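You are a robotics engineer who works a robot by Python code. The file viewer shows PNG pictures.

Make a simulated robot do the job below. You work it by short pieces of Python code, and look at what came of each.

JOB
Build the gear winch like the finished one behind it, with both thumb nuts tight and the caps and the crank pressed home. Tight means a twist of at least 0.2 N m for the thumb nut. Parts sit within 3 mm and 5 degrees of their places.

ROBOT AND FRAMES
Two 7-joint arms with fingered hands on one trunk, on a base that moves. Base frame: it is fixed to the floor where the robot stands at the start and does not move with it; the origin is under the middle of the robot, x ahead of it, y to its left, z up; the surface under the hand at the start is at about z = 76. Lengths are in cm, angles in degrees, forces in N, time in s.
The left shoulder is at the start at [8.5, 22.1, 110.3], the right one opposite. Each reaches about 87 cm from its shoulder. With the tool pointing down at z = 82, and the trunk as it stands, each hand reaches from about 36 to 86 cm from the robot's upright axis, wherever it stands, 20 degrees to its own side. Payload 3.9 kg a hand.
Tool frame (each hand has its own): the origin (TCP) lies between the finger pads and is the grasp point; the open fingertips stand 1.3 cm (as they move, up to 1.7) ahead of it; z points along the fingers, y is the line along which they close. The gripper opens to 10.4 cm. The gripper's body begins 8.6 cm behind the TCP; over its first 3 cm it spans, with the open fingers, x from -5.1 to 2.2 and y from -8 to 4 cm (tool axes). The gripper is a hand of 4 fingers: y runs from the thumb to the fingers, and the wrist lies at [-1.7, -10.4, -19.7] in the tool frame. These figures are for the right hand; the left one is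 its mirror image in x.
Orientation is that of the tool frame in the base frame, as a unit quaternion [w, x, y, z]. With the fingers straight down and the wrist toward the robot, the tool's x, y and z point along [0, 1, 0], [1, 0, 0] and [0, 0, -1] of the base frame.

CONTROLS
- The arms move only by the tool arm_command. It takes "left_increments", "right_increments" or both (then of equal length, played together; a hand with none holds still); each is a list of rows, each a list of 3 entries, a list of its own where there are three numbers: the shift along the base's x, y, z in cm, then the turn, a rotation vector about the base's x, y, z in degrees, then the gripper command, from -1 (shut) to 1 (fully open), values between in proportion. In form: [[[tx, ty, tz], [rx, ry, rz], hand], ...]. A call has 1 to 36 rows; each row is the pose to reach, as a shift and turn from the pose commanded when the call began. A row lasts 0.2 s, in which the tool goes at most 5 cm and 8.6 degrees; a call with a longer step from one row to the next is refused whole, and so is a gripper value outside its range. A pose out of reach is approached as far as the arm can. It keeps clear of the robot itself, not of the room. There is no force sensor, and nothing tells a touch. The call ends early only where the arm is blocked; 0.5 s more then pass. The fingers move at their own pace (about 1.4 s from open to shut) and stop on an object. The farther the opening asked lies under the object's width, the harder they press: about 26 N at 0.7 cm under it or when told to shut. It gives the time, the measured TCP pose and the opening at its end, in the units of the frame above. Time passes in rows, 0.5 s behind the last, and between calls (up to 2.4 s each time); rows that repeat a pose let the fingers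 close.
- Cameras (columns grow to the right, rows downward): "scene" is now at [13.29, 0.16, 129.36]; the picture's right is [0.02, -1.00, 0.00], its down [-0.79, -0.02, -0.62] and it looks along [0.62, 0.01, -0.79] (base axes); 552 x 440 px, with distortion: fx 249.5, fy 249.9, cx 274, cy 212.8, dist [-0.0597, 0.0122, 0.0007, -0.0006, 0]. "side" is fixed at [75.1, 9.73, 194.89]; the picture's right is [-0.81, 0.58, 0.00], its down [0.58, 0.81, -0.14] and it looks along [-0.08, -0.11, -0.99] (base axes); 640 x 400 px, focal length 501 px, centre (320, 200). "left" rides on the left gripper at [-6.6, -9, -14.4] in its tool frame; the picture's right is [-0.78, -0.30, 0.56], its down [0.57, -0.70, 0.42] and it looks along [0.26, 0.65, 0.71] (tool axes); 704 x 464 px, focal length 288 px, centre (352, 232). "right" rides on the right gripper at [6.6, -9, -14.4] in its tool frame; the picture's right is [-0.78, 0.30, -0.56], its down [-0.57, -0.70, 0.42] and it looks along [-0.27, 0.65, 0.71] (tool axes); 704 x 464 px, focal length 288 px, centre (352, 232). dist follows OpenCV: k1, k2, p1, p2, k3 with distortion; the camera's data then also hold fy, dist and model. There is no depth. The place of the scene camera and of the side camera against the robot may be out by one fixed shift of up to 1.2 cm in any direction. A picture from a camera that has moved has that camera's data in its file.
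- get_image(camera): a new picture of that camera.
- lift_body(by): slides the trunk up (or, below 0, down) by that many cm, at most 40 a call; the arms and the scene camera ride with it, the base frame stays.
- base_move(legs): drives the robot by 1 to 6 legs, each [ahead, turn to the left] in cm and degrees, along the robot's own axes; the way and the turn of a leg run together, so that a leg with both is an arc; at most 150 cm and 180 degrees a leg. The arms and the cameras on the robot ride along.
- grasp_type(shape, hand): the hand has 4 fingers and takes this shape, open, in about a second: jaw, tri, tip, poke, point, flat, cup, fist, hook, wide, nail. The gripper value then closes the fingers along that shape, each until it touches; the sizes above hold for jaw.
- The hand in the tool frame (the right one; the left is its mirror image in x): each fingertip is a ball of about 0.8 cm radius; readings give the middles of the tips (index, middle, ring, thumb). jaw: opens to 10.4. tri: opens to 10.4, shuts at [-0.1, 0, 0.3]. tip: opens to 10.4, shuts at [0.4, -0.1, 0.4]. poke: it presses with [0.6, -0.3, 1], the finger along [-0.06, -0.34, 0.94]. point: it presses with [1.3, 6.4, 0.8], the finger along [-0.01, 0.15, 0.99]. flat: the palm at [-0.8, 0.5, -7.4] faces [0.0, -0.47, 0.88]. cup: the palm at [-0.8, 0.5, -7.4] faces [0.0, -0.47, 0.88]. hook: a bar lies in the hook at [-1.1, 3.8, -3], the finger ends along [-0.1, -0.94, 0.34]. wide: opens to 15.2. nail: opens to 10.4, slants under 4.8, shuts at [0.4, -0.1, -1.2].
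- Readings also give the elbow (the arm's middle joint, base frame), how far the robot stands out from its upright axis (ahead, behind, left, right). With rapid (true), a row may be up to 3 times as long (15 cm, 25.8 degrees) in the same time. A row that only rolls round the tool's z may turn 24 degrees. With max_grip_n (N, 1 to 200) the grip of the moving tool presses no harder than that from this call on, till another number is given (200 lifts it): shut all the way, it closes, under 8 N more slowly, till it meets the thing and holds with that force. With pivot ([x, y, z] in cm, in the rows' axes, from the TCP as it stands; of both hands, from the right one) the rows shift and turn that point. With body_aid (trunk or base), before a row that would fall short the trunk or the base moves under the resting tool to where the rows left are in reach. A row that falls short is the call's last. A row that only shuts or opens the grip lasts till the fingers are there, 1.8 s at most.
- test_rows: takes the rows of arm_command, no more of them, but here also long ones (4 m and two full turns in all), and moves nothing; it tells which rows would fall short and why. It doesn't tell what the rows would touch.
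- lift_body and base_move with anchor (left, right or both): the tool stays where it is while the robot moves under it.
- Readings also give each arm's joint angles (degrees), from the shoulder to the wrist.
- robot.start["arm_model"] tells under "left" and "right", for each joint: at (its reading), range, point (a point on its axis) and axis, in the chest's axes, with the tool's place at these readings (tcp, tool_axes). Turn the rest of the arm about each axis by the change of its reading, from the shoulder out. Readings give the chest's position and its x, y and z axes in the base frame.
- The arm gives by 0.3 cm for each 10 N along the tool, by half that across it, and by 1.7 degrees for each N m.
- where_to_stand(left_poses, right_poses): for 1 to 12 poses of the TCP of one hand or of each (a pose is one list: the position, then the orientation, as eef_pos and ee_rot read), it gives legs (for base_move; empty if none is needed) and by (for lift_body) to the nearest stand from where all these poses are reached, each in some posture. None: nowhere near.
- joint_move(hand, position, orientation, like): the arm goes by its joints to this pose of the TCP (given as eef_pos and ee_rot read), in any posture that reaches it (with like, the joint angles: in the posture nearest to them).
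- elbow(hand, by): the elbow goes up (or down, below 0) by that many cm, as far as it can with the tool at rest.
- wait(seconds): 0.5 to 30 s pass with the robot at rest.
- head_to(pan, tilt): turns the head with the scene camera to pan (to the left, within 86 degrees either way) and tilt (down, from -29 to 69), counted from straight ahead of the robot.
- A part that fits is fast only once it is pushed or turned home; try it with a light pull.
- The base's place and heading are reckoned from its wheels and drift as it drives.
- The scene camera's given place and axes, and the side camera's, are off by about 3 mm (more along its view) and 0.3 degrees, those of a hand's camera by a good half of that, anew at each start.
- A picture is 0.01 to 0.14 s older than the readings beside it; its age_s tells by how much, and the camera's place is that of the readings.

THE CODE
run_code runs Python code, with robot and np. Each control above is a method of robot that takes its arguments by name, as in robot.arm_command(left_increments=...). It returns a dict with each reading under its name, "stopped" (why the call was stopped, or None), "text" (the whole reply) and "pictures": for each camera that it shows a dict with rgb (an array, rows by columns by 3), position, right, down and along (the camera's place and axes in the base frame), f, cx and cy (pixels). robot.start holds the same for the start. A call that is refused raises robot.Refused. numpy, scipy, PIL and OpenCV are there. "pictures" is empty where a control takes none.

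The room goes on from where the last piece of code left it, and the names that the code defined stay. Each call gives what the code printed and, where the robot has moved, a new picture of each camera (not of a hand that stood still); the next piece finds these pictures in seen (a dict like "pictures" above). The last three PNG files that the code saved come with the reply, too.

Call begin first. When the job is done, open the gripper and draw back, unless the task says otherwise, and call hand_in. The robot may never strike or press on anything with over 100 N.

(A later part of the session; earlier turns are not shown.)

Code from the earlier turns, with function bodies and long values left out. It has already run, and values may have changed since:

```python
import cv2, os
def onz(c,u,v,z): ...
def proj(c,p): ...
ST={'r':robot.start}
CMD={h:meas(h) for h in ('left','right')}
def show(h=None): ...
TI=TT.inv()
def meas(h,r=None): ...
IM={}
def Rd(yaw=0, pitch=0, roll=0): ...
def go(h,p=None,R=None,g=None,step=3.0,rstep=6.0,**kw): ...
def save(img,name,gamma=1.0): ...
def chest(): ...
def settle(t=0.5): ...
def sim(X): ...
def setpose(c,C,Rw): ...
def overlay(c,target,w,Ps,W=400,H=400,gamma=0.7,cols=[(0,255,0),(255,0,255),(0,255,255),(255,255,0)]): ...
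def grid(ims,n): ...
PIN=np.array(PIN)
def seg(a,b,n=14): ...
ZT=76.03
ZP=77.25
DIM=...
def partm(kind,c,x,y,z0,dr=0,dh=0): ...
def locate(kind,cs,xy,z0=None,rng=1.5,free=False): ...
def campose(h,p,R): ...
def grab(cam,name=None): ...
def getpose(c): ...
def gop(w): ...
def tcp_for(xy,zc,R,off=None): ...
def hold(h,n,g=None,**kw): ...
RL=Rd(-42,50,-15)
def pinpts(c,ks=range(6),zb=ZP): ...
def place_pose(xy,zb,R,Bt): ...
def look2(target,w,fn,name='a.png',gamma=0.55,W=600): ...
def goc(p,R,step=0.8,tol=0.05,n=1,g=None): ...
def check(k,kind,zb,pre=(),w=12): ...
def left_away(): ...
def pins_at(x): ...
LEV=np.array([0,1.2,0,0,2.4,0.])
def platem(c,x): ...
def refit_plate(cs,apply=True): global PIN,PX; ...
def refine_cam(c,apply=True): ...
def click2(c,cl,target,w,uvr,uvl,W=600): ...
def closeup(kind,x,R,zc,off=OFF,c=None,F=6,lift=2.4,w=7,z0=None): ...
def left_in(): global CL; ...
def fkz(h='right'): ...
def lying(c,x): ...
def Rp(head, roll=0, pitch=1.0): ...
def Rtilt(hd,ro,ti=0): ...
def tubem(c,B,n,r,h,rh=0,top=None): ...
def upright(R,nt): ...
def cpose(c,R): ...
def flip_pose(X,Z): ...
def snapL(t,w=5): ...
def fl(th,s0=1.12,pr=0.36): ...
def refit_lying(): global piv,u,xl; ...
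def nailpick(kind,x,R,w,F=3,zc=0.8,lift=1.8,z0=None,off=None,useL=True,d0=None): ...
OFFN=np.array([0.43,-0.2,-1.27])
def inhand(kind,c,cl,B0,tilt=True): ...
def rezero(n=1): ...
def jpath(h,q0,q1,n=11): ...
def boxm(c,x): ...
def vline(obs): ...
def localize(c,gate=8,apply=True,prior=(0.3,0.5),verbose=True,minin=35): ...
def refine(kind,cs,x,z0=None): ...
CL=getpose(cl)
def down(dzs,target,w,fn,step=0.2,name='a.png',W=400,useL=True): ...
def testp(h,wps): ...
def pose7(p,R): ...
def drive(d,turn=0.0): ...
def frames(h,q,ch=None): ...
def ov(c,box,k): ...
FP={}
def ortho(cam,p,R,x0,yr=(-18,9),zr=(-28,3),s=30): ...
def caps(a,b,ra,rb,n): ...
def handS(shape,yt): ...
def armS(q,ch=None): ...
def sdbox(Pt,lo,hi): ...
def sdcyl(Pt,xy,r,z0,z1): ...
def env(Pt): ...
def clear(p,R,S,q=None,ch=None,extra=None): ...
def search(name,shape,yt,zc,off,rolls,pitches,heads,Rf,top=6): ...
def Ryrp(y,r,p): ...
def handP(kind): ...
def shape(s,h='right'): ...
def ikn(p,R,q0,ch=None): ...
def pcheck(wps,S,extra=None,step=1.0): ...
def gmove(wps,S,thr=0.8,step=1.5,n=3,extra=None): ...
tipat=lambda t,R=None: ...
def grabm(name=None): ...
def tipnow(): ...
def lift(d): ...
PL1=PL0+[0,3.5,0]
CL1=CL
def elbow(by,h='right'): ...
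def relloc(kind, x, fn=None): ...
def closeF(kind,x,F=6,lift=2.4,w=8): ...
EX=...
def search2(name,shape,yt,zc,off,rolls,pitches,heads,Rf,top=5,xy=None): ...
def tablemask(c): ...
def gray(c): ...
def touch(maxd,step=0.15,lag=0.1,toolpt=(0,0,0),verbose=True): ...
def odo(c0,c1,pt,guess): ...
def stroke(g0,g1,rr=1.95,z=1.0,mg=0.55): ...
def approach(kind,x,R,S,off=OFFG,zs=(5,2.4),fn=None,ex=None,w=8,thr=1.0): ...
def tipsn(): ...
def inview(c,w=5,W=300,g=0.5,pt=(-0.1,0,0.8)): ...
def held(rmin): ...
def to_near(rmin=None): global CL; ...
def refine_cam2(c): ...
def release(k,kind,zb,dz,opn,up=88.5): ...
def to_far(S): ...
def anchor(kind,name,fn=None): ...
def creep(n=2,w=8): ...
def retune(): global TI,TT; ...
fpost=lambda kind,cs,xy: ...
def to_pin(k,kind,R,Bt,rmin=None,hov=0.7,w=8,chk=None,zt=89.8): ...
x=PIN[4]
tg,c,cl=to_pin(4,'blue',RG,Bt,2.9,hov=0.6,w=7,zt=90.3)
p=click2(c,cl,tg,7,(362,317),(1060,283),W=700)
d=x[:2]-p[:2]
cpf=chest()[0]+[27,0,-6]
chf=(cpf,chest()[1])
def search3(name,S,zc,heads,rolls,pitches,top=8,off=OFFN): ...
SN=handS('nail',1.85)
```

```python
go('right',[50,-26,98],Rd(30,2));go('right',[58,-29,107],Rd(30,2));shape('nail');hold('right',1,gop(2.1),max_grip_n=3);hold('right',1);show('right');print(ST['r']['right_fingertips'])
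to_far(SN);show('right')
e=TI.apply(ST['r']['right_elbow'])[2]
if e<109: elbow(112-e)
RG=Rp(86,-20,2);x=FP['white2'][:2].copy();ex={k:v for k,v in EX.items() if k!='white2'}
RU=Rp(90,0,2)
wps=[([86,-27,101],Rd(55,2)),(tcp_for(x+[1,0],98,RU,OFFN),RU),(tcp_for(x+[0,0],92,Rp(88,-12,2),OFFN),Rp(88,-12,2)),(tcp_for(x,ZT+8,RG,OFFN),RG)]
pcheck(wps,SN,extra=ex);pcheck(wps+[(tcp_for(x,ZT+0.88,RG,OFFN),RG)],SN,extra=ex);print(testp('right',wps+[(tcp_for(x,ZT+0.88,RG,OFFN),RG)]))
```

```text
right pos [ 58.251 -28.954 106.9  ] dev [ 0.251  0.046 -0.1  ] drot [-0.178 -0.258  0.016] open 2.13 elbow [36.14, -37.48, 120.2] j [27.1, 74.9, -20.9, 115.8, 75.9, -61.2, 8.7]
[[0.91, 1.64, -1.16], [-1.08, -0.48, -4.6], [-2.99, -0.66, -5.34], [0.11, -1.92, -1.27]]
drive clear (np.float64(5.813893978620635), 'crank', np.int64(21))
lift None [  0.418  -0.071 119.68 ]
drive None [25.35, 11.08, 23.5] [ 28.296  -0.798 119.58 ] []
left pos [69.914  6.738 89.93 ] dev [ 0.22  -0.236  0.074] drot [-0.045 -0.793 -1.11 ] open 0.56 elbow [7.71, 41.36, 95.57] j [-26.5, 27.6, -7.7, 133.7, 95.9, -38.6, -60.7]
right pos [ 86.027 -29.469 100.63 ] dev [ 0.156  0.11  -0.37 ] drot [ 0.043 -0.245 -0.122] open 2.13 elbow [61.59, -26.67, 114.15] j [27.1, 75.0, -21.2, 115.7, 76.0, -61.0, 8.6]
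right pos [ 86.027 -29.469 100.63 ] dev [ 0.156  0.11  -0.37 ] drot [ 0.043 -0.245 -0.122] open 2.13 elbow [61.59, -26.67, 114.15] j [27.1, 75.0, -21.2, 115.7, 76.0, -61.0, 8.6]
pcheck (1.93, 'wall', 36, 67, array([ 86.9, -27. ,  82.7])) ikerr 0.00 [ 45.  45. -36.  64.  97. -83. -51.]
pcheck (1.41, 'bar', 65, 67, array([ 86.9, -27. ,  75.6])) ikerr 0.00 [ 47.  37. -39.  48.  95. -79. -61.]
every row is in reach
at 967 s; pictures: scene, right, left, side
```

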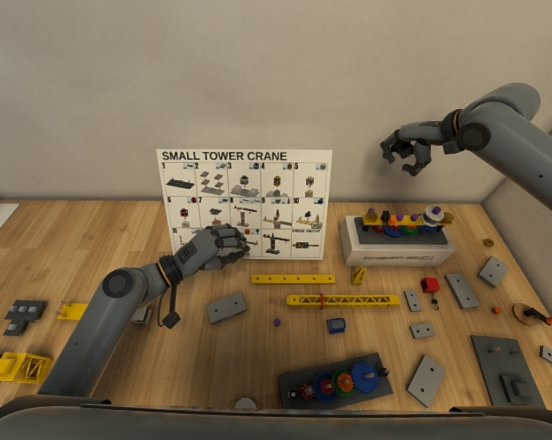

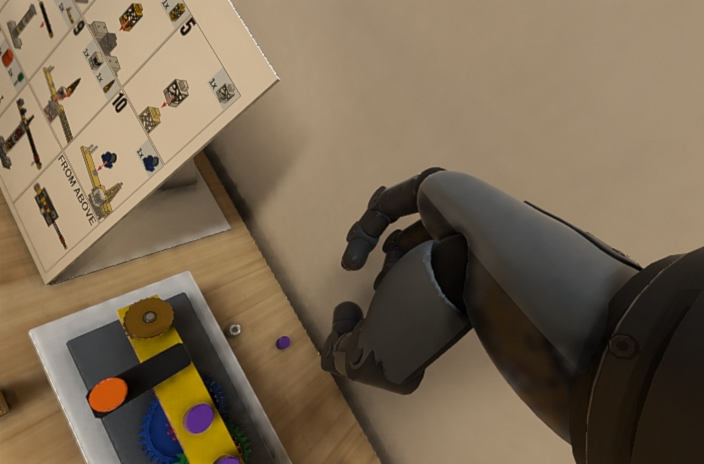

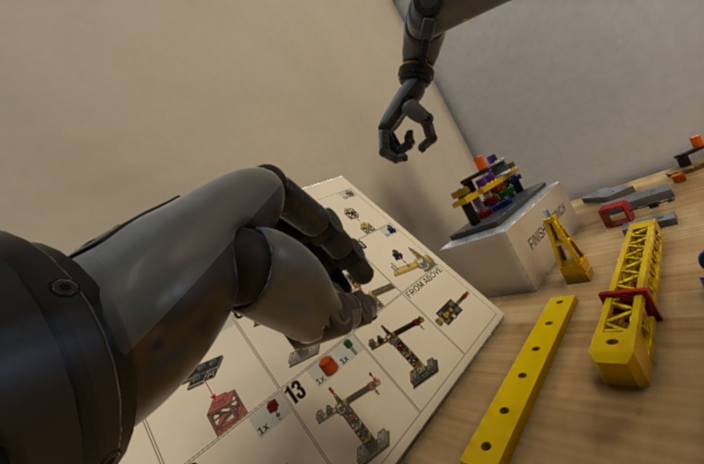

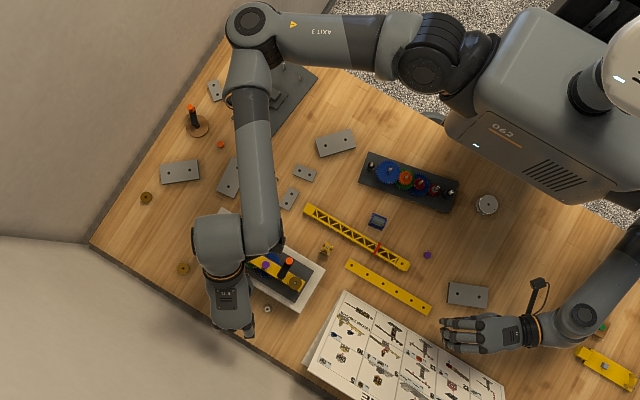

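```python
c=grab('right');pm,Rm=meas('right');setpose(c,*campose('right',np.r_[CMD['right'][0][:2],pm[2]],Rm))
a=onz(c,236,329,ZT+1.2);b=onz(c,283,341,ZT+1.3);print(a,b,onz(c,190,271,85),onz(c,150,317,91.9),FP['white2'],FP['purple3'])
d=((a-FP['white2'])+(b-FP['purple3']))/2;d[2]=0;print(d)
assert np.linalg.norm(d)<1.5
CMD['right']=(CMD['right'][0]-d,CMD['right'][1])
gmove(wps,SN,thr=1.3,step=2,extra=ex);settle();show('right')
fw=lambda kind,cs,xy:locate(kind,cs,xy,rng=0.6)
c,x,dz=relloc('white',x,fw);print(x,dz,onz(c,*proj(c,[83.2,-20.1,85]),85))
edges=np.vstack([seg([83.2,-20.1,85],[83.2,-46.9,85],40)[0],seg([83.2,-20.1,85],[72.4,-20.1,85],20)[0],seg([79.0,-22.6,90.7],[79.0,-44.4,90.7],40)[0],seg([81.8,-22,86.25],[81.8,-45,86.25],40)[0]])
im=(255*(c['rgb']/255.)**0.6).astype(np.uint8).copy()
for (u,v),Pt in zip(proj(c,edges),edges):
    if (Pt-c['position'])@c['along']>0.5: cv2.circle(im,(int(u),int(v)),1,(0,255,0),-1)
save(np.hstack([im,overlay(c,np.r_[x,ZT+0.6],6,[partm('white',c,*x,ZT)[0]],464,464,0.6)]),'a.png')
```

```text
[ 87.329 -27.141  77.23 ] [ 91.598 -31.614  77.33 ] [ 83.616 -20.377  85.   ] [ 78.131 -24.162  91.9  ] [ 86.88  -27.075  77.067] [ 91.448 -31.829  76.785]
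[0.299 0.075 0.   ]
min clear 1.93 now (np.float64(1.865690844550849), 'wall', np.int64(36))
right pos [ 87.009 -27.048  82.54 ] dev [ 0.099 -0.079 -0.139] drot [ 0.09  -0.403  0.092] open 2.13 elbow [67.63, -11.9, 107.26] j [45.9, 43.4, -35.8, 61.0, 96.0, -83.4, -51.8]
[ 87.005 -29.988] -0.1388145408000554 [ 83.2 -20.1  85. ]
at 974 s; pictures: scene, right, left, side, a.png
```

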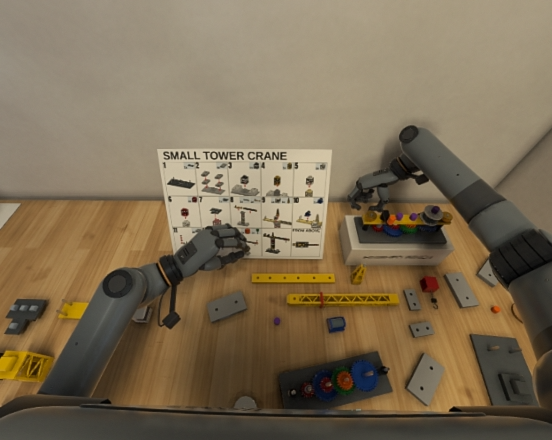

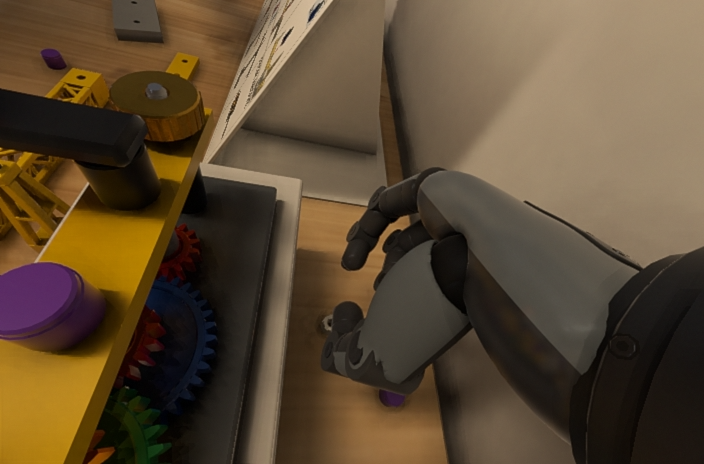

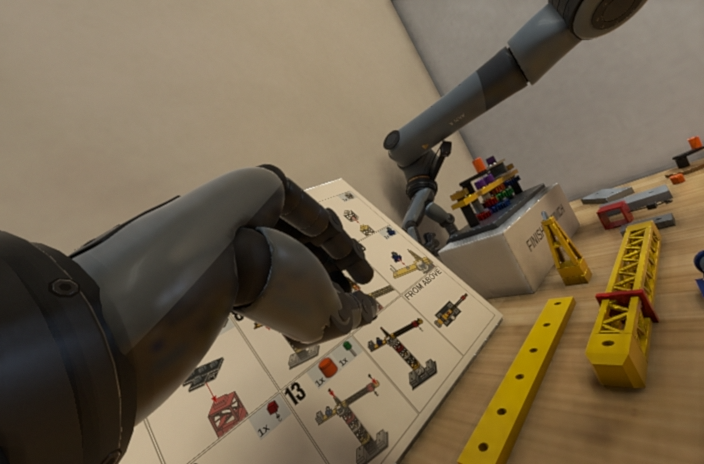

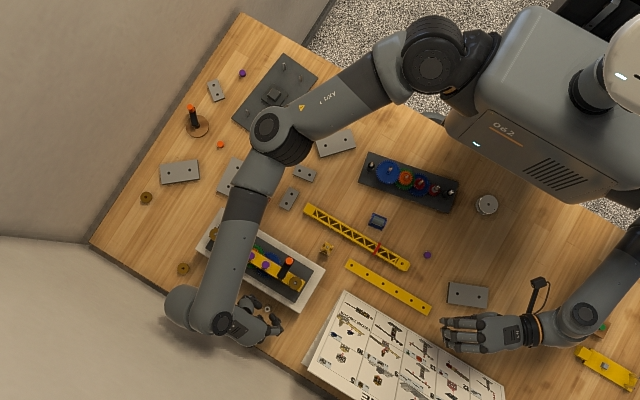

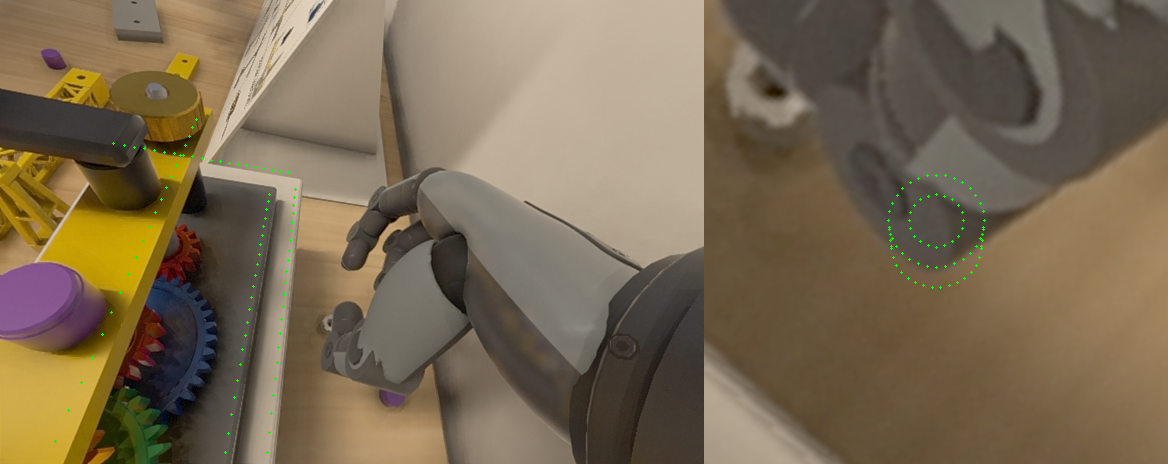

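```python
print(onz(c,302,180,85),onz(c,276,187,86.25),onz(c,213,118,90.7),onz(c,329,323,ZT+1.2),onz(c,156,90,92.2))
a=onz(c,302,180,85);d=np.r_[(a-[83.2,-20.1,85])[:2],0];print(d)
CMD['right']=(CMD['right'][0]-d,CMD['right'][1]);x=onz(c,329,323,ZT+1.2)[:2]-d[:2];print(x)
print(clear(tcp_for(x,ZT+0.88,RG,OFFN),RG,SN,extra=ex))
gmove([(tcp_for(x+[0,-1.3],ZT+4,RG,OFFN),RG)],SN,thr=1.1,step=1,extra=ex)
fr=lambda k,cs,xy:refine(k,cs,xy)
c,y,dz=relloc('white',x,fr);print(y,dz)
save(overlay(c,np.r_[x,ZT+0.6],5,[partm('white',c,*y,ZT)[0]],500,500,0.6),'a.png')
```

```text
[ 83.536 -20.533  85.   ] [ 82.081 -22.556  86.25 ] [ 79.529 -23.405  90.7  ] [ 86.955 -27.23   77.23 ] [ 78.226 -24.476  92.2  ]
[ 0.336 -0.433  0.   ]
[ 86.619 -26.797]
(np.float64(1.1538181825675657), 'bar', np.int64(65))
min clear 2.19 now (np.float64(1.7863599576853004), 'wall', np.int64(36))
[ 86.724 -26.843] 0.09118545919993437
at 976 s; pictures: scene, right, side, a.png
```

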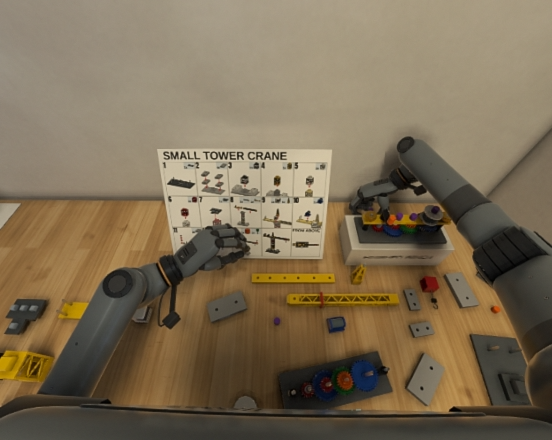

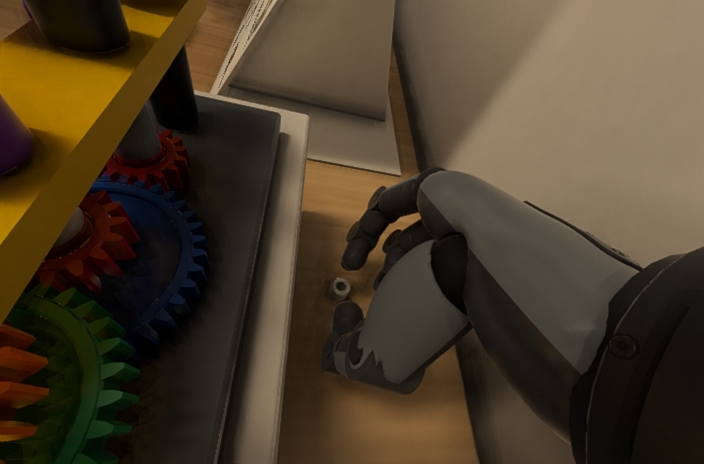

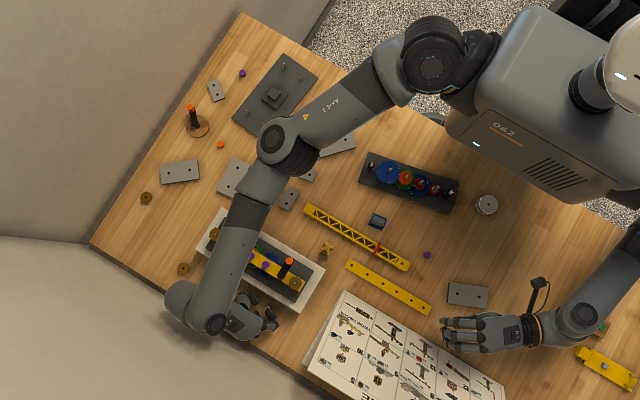

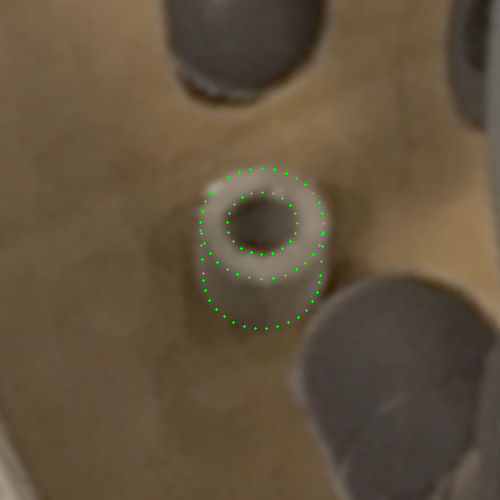

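```python
x=y;RG=Rp(86,-20.7,2);ims=[]
gmove([(tcp_for(x,ZT+2.5,RG,OFFN),RG)],SN,thr=1.0,step=0.8,extra=ex);c,y,dz=relloc('white',x,fr);print(y,dz);ims.append(overlay(c,np.r_[x,ZT+0.6],5,[partm('white',c,*y,ZT)[0]],450,450,0.5))
if np.linalg.norm(y-x)<0.3: x=y
gmove([(tcp_for(x,ZT+1.3,RG,OFFN),RG)],SN,thr=1.0,step=0.4,extra=ex);c,y,dz=relloc('white',x,fr);print(y,dz);ims.append(overlay(c,np.r_[x,ZT+0.6],5,[partm('white',c,*y,ZT)[0]],450,450,0.5))
d,lag=touch(0.72,step=0.12,toolpt=OFFN);p,R=meas('right');print(p+R.apply(ST['r']['right_fingertips']))
c,y,dz=relloc('white',x,fr);print(x,y,dz);ims.append(overlay(c,np.r_[x,ZT+0.6],5,[partm('white',c,*y,ZT)[0],[np.r_[x,ZT+1.2]]],450,450,0.5));save(grid(ims,3),'a.png')
```

```text
min clear 1.86 now (np.float64(1.6539699010161515), 'wall', np.int64(59))
[ 86.853 -26.759] -0.06864917408803706
min clear 1.68 now (np.float64(1.5510557057581993), 'purple3', np.int64(28))
[ 86.807 -26.716] -0.12864917408803933
cmd 0.12 lag -0.078 [0.123 0.036] [-0.001 -0.001  0.002] 6 [0. 0. 0.]
cmd 0.24 lag -0.056 [0.103 0.025] [-0.     0.     0.001] 4 [0. 0. 0.]
cmd 0.36 lag -0.134 [0.22 0.04] [-0.    -0.     0.002] 5 [0. 0. 0.]
cmd 0.48 lag 0.113 [0.089 0.041] [-0.    -0.     0.002] 3 [0. 0. 0.]
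[[ 87.582 -25.318  76.781]
 [ 89.717 -28.193  79.514]
 [ 91.572 -29.076  79.598]
 [ 87.071 -28.932  76.862]]
[ 86.853 -26.759] [ 86.711 -26.786] 0.0013508259119703325
at 980 s; pictures: scene, right, side, a.png
```

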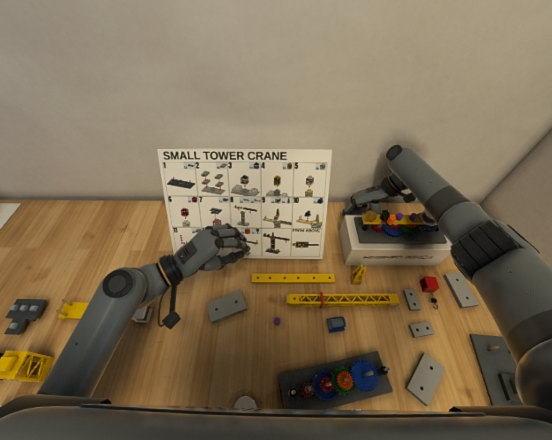

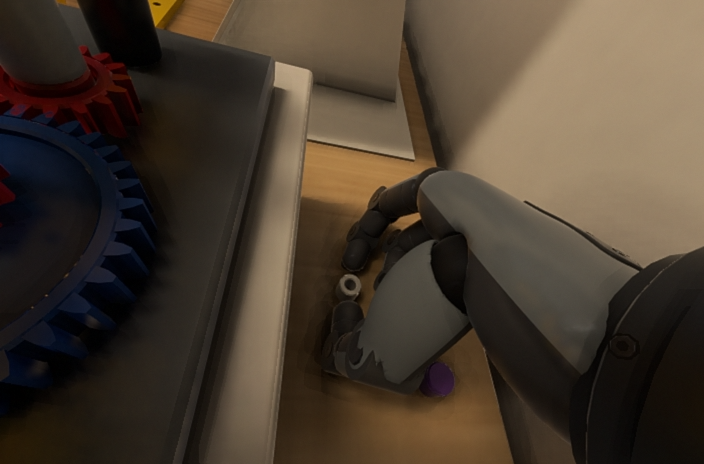

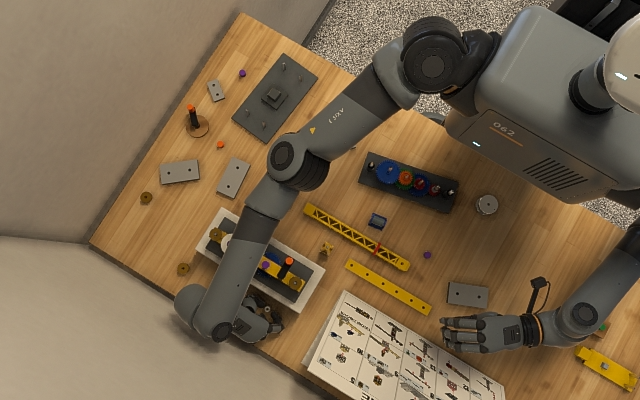

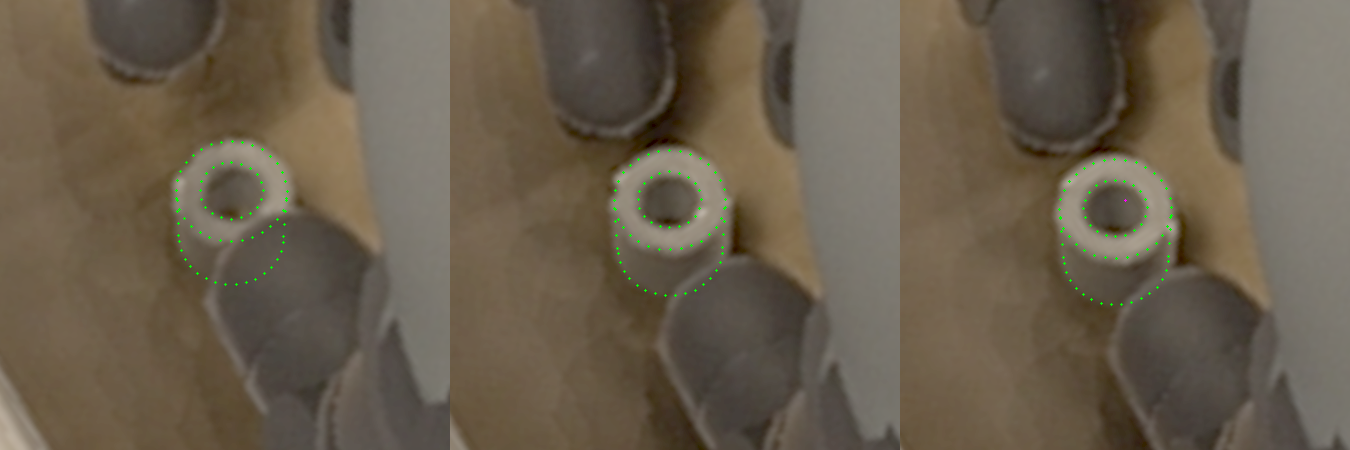

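```python
go('right',CMD['right'][0]+[-0.11,-0.02,0.07]);c0,y,dz=relloc('white',y,fr);print(y,dz,(CMD['right'][0]+RG.apply(OFFN)))
def gm(dz):
    c=grab('right');setpose(c,*campose('right',CMD['right'][0]+[0,0,dz],meas('right')[1]));return c
hold('right',1,gop(0.45),max_grip_n=3);r=hold('right',4);print(r['right_opening'],r['right_fingertips']);c1=gm(dz)
go('right',CMD['right'][0]+[0,0,1.5],step=0.5);r=ST['r'];print(r['right_opening'],r['right_fingertips']);c2=gm(dz)
settle(3);c3=gm(dz)
save(grid([overlay(cc,np.r_[y,ZT+0.6+d],5,[partm('white',cc,*y,ZT+d)[0]],380,380,0.5) for cc,d in((c0,0),(c1,0),(c2,1.5),(c3,1.5))],4),'a.png')
```

```text
[ 86.643 -26.819] -0.05864917408801773 [ 86.743 -26.779  76.92 ]
0.78 [[0.79, 0.91, -1.17], [-1.16, -0.48, -5.2], [-3.02, -0.58, -5.89], [0.14, -1.5, -1.39]]
0.68 [[0.75, 0.83, -1.2], [-1.16, -0.48, -5.2], [-3.02, -0.58, -5.89], [0.1, -1.51, -1.32]]
at 986 s; pictures: scene, right, side, a.png
```

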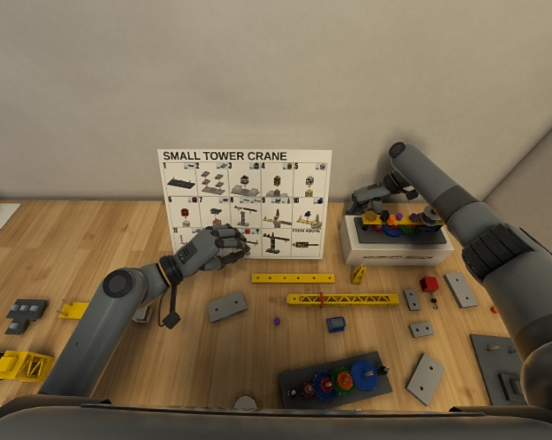

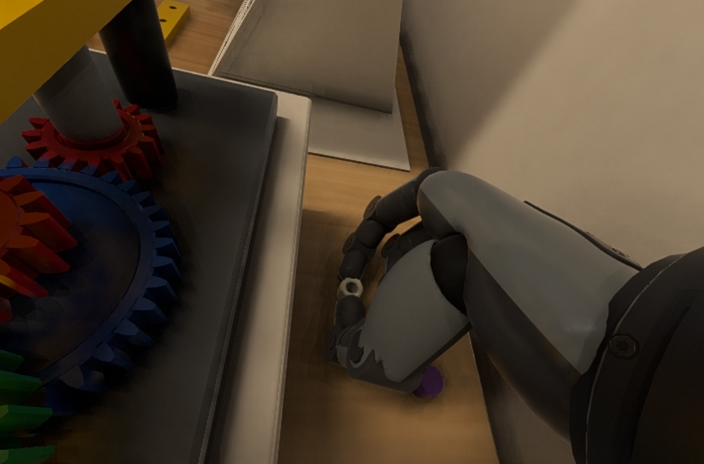

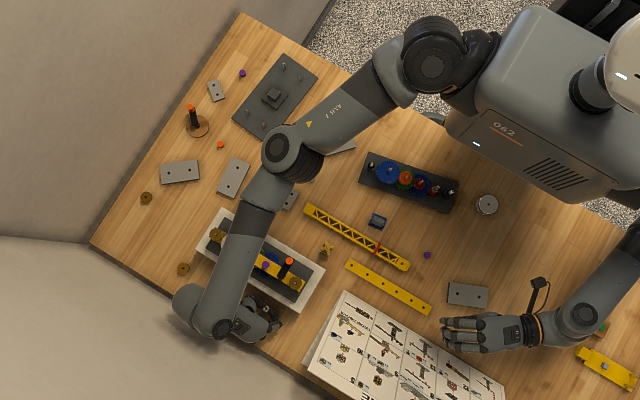

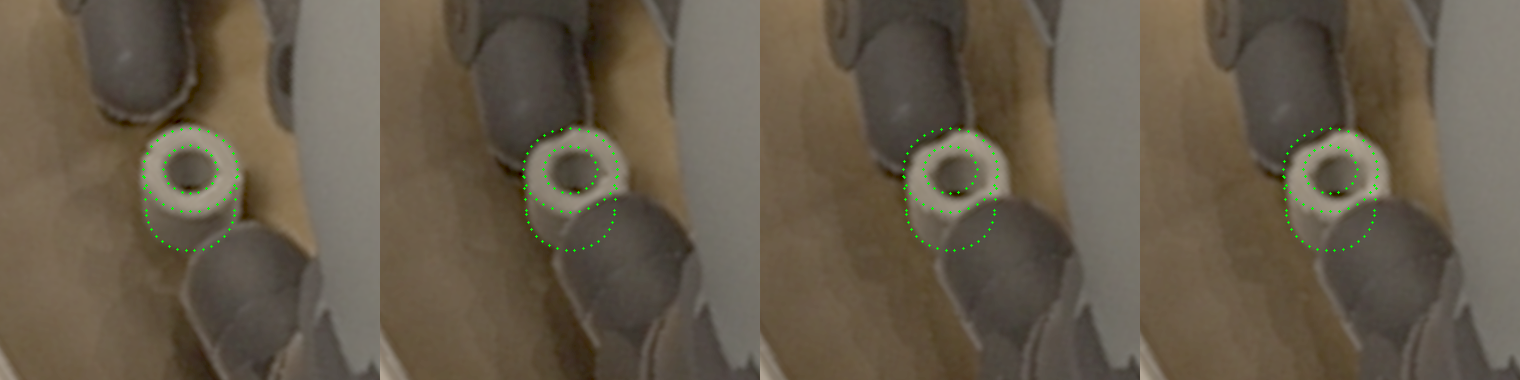

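```python
def heldn(lo=2.15,hi=3.3):
    t=np.array(ST['r']['right_fingertips']);d=np.linalg.norm(t[0]-t[3]);print('gap %.2f'%d,end=' ')
    if not lo<d<hi: raise RuntimeError('lost')
def seen_ok(): return inview(grab('right'),5,300,pt=OFFN)
RW=RG;SNh=handS('nail',1.2);ims=[seen_ok()]
gmove([(tcp_for(y,ZT+8,RG,OFFN),RG),(tcp_for(y,92,Rp(88,-12,2),OFFN),Rp(88,-12,2))],SNh,thr=1.0,step=1.2,n=6,extra=ex);heldn();ims.append(seen_ok())
gmove([(tcp_for(y+[0,-1],99,Rp(80,-10,2),OFFN),Rp(80,-10,2)),([84,-29,100],Rp(50,-15,2))],SNh,thr=1.0,step=1.2,n=6,extra=ex);heldn();ims.append(seen_ok())
def to_near(chk=None):
    global CL
    drive(-27.5)
    if chk: chk()
    lift(6)
    go('left',PL1,RL,step=2.5);settle()
    cl=grab('left');setpose(cl,*CL1);o=localize(cl,gate=16,prior=(0.6,0.8));localize(cl,gate=5,prior=(0.1,0.2))
    refine_cam2(cl);CL=getpose(cl);CMD['left']=(PL1+CL[0]-CL1[0],RL);print(CL[0]-CL1[0]);return cl
cl=to_near(heldn);ims.append(seen_ok());save(grid(ims,4),'a.png');EX.pop('white2')
def PINX(skip=None): return {'pin%d'%k:(PIN[k,:2],0.3,ZP,PIN[k,2]) for k in range(6) if k!=skip}
x=PIN[2]
for hd in(25,35,45,55,65):
    R=Rp(hd,-20.7,2);print(hd,[(round(float(o[0]),2),o[1],int(o[2])) for o in [clear(tcp_for(x,z,R,OFFN),R,handS('nail',1.5),extra=PINX(2)) for z in(83.5,82.6,82.0)]])
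```

```text
min clear 1.86 now (np.float64(2.6459356092507504), 'wall', np.int64(36))
gap 2.43 min clear 2.98 now (np.float64(5.81454517544176), 'wall', np.int64(36))
gap 2.43 drive None [1.21, 0.39, 23.9] [  0.852  -0.205 119.78 ] []
left pos [42.425  7.232 89.99 ] dev [-0.424 -0.263  0.134] drot [ 0.102 -1.079 -1.093] open 0.56 elbow [-16.79, 30.38, 95.53] j [-26.5, 27.5, -7.7, 133.7, 95.9, -38.5, -60.8]
right pos [ 57.532 -29.008  99.98 ] dev [ 0.353 -0.543 -0.02 ] drot [-0.14  -0.536  0.037] open 0.57 elbow [38.3, -36.4, 114.15] j [31.1, 73.1, -21.8, 106.0, 94.2, -66.7, 0.6]
gap 2.38 lift None [  0.866  -0.2   125.59 ]
loc left inl 30 / 53 tcp dev [-0.733 -0.228  0.365] rot [ 0.022 -0.618 -0.719]
loc left inl 31 / 43 tcp dev [-0.733 -0.212  0.369] rot [ 0.004  0.009 -0.033]
refine [-0.049 -0.019 -0.061  0.069]
[-0.468 -0.007  0.04 ]
25 [(1.4, 'pin3', 27), (0.66, 'pin3', 27), (0.24, 'pin3', 28)]
35 [(1.56, 'pin3', 28), (0.73, 'pin3', 28), (0.24, 'pin3', 28)]
45 [(1.7, 'pin3', 28), (0.94, 'pin3', 28), (0.52, 'pin3', 28)]
55 [(1.77, 'pin3', 9), (1.33, 'pin3', 28), (1.0, 'pin3', 28)]
65 [(1.5, 'pin3', 9), (1.05, 'pin3', 7), (0.81, 'pin3', 6)]
at 998 s; pictures: scene, right, left, side, a.png
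```

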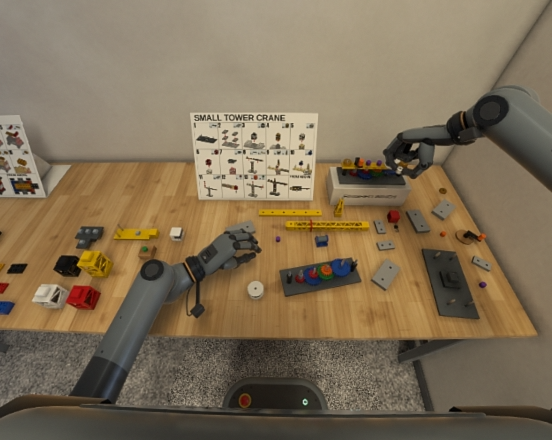

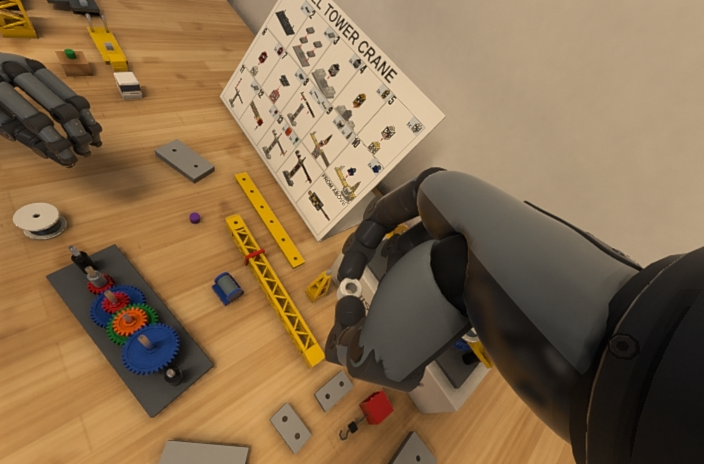

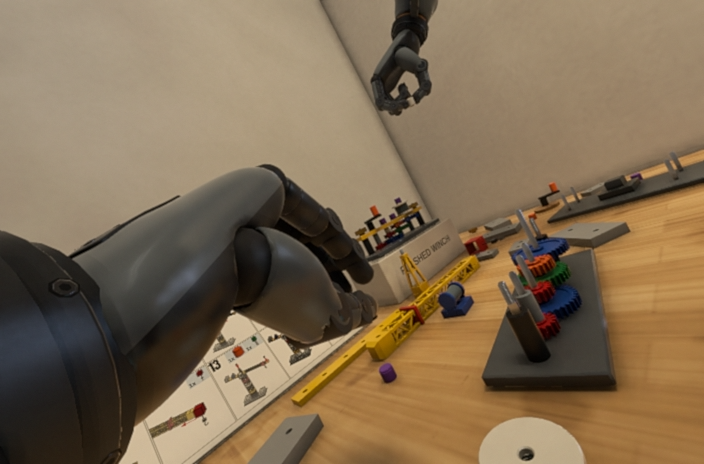

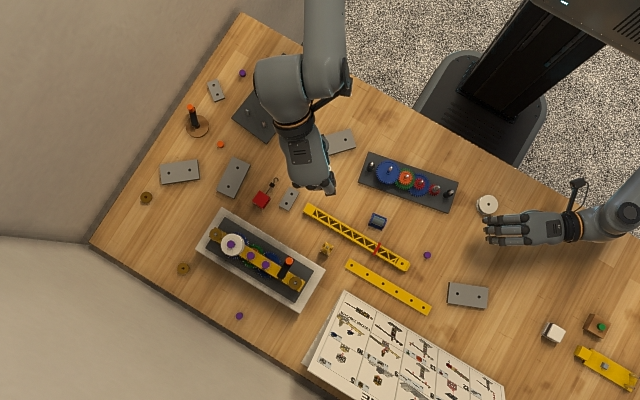

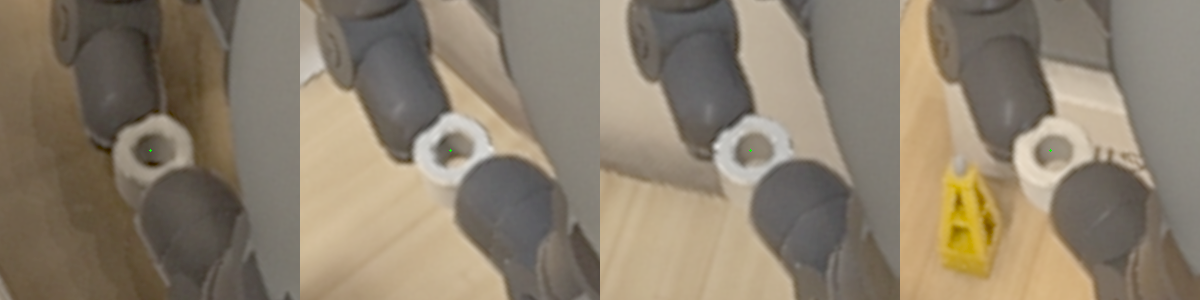

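```python
RG=Rp(55,-20.7,2);Bt=np.array([0.43,-0.3,-1.26])+RG.inv().apply([0,0,-0.85]);x=PIN[2]
go('right',[52,-27,97],Rp(48,-20,2),step=1.5);heldn()
def to_pin2(k,kind,R,Bt,chk,hov=0.7,w=8,zt=89.8,via=None):
    x=PIN[k];p=place_pose(x,x[2]+hov,R,Bt)
    go('right',np.r_[p[:2]+[1,-3],zt+1] if via is None else via,R,step=1.5);chk();retune();rezero();show('right')
    go('right',np.r_[p[:2],zt],R,step=1);go('right',p+[0,0,1.2],R,step=1);goc(p,R,step=0.6);chk()
    tg=x+[0,0,0.6+DIM[kind][1]/2]
    return tg,*look2(tg,w,lambda cc:[partm(kind,cc,*x[:2],x[2]+hov)[0],pinpts(cc)],W=700,gamma=0.55)
tg,c,cl=to_pin2(2,'white',RG,Bt,heldn,hov=0.7,w=5,zt=88.5)
```

```text
gap 2.40 gap 2.33 loc right inl 192 / 252 tcp dev [ 0.084 -0.061  0.071] rot [ 0.024 -0.582 -0.085]
heading 24.622834428419004
loc right inl 192 / 264 tcp dev [-0.349  0.21  -0.051] rot [-0.001  0.051 -0.002]
right pos [ 45.823 -14.17   89.62 ] dev [ 0.349 -0.21   0.051] drot [ 0.001 -0.051  0.002] open 0.57 elbow [33.51, -36.41, 111.91] j [14.7, 62.5, -37.8, 124.3, 66.7, -51.4, 15.6]
loc right inl 165 / 229 tcp dev [-0.03  -0.055 -0.084] rot [ 0.059 -0.061 -0.157]
loc right inl 171 / 254 tcp dev [-0.035 -0.018 -0.061] rot [ 0.07  -0.112 -0.163]
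gap 2.33 loc right inl 174 / 252 tcp dev [-0.039 -0.019 -0.064] rot [ 0.09  -0.11  -0.162]
at 1007 s; pictures: scene, right, side, a.png
```

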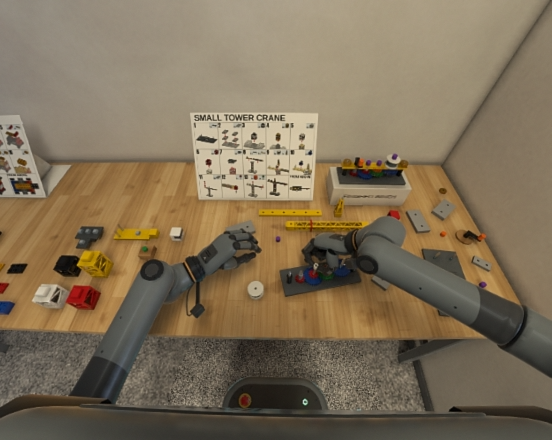

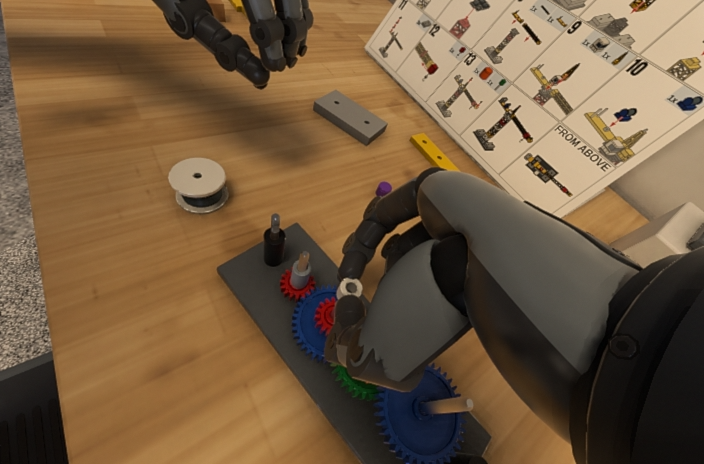

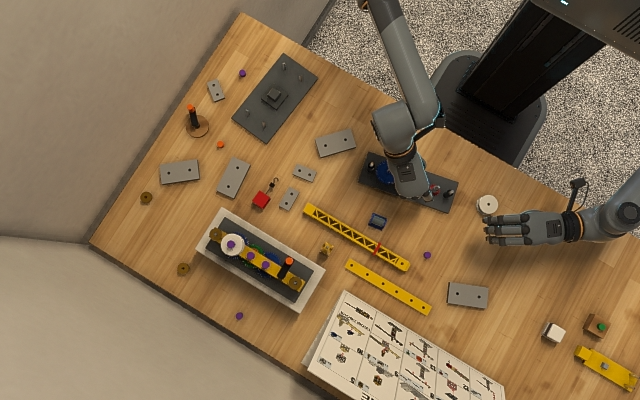

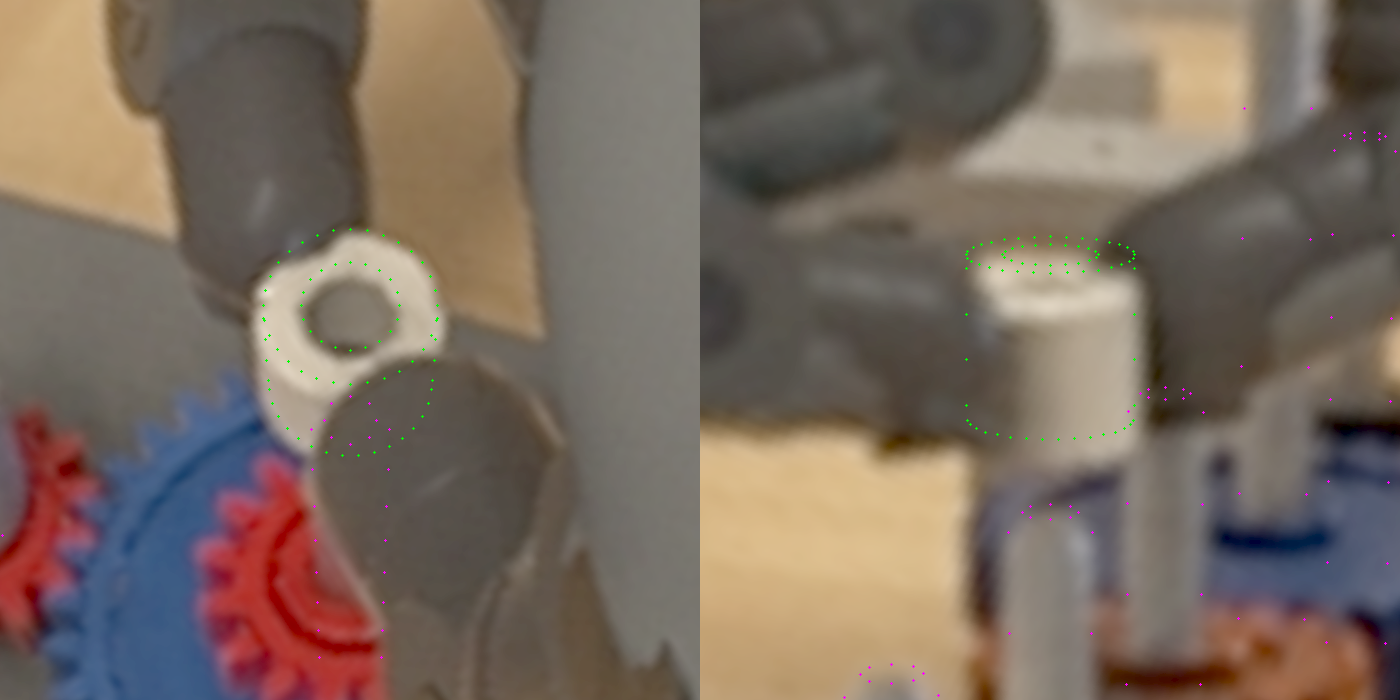

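```python
p=click2(c,cl,tg,5,(351,315),(1058,282),W=700);d=x[:2]-p[:2];print(d)
go('right',CMD['right'][0]+np.r_[d,-(p[2]-1.2-x[2]-0.3)],step=0.3)
down([0.25,0.55,0.9],x+[0,0,0.5],5,lambda cc,dz:[partm('white',cc,*x[:2],x[2]+0.3-dz)[0],pinpts(cc)])
```

```text
pt [ 44.225 -11.059  84.465] res [array([-0.7,  5.4]), array([-4.7, -2.4])]
[0.02  0.013]
0.25 0.57 [[0.77, 0.76, -1.11], [-1.16, -0.48, -5.2], [-3.02, -0.58, -5.89], [0.08, -1.46, -1.27]] [ 0.427 -0.308 -0.132]
loc right inl 161 / 237 tcp dev [-0.026 -0.032 -0.032] rot [ 0.052 -0.063 -0.113]
0.55 0.57 [[0.77, 0.76, -1.11], [-1.16, -0.48, -5.2], [-3.02, -0.58, -5.89], [0.08, -1.46, -1.27]] [ 0.24  -0.068 -0.092]
loc right inl 146 / 222 tcp dev [-0.006 -0.029 -0.001] rot [ 0.087 -0.082 -0.087]
0.9 0.57 [[0.77, 0.76, -1.11], [-1.16, -0.48, -5.2], [-3.02, -0.58, -5.89], [0.08, -1.46, -1.27]] [ 0.431 -0.178 -0.062]
loc right inl 152 / 229 tcp dev [-0.019 -0.006 -0.058] rot [ 0.076 -0.135 -0.17 ]
at 1009 s; pictures: scene, right, side, a.png
```

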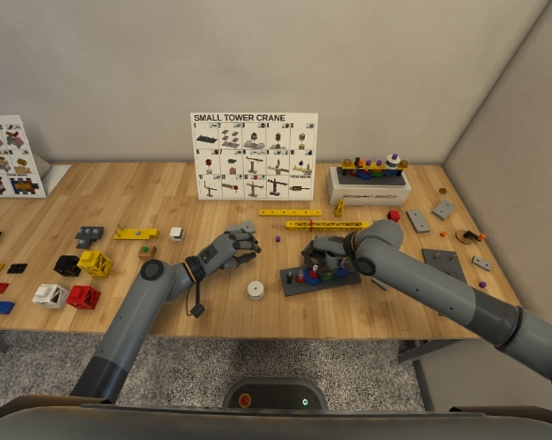

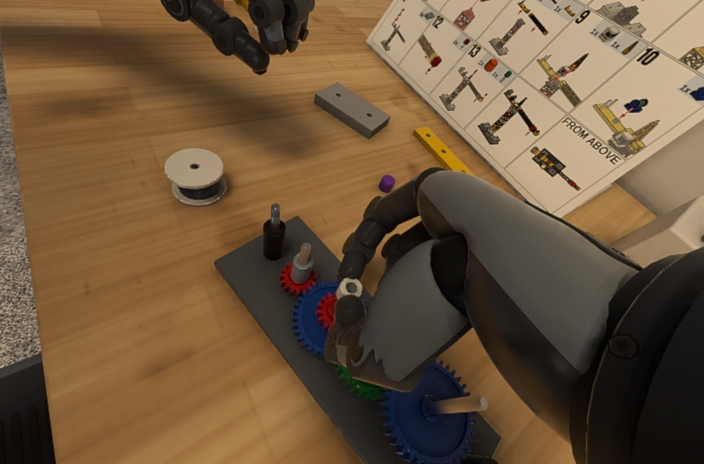

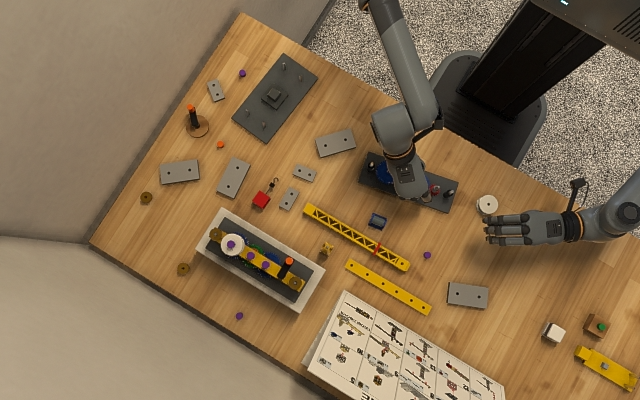

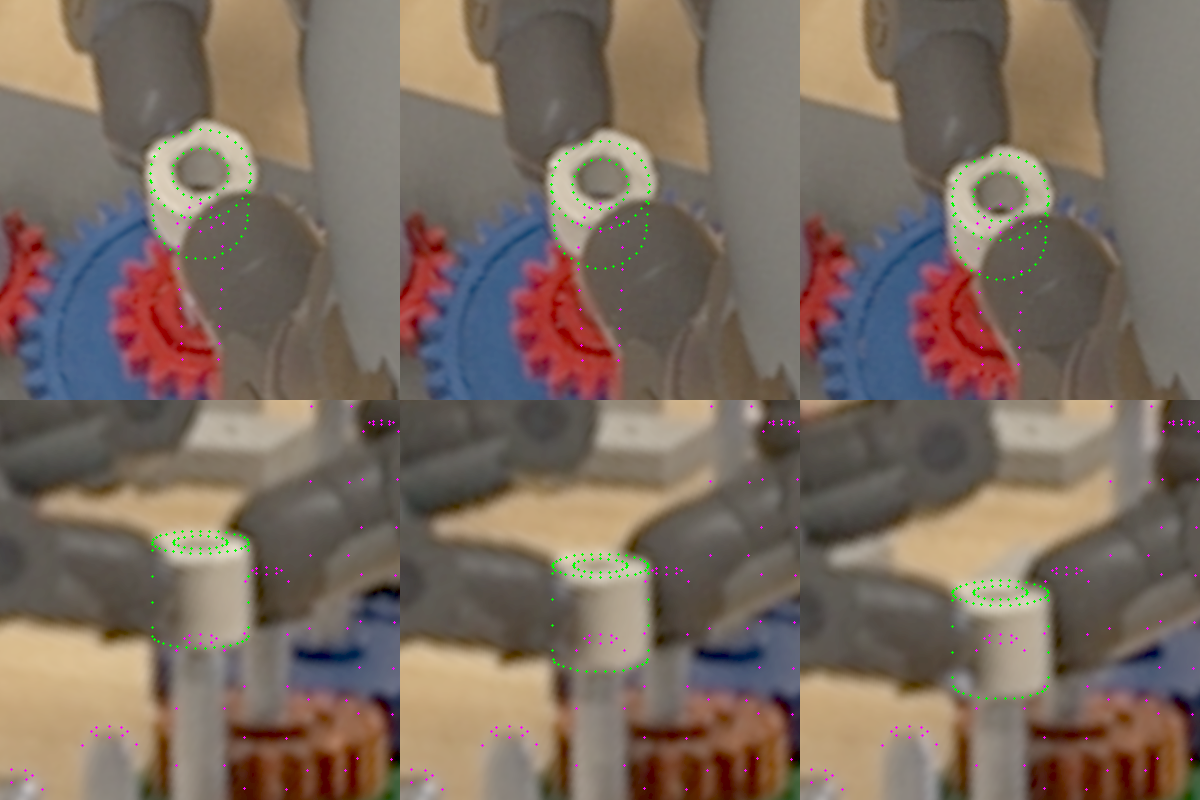

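```python
c,cl=release(2,'white',ZP+2.4,0.9,1.7,up=89);LEV[2]=3.6;IM['pre_bar']=c
```

```text
loc right inl 127 / 210 tcp dev [ 0.005 -0.099 -0.058] rot [ 0.066 -0.089 -0.12 ]
loc right inl 185 / 227 tcp dev [-0.115  0.018 -0.028] rot [0.163 0.325 0.229]
at 1016 s; pictures: scene, right, side, a.png
```

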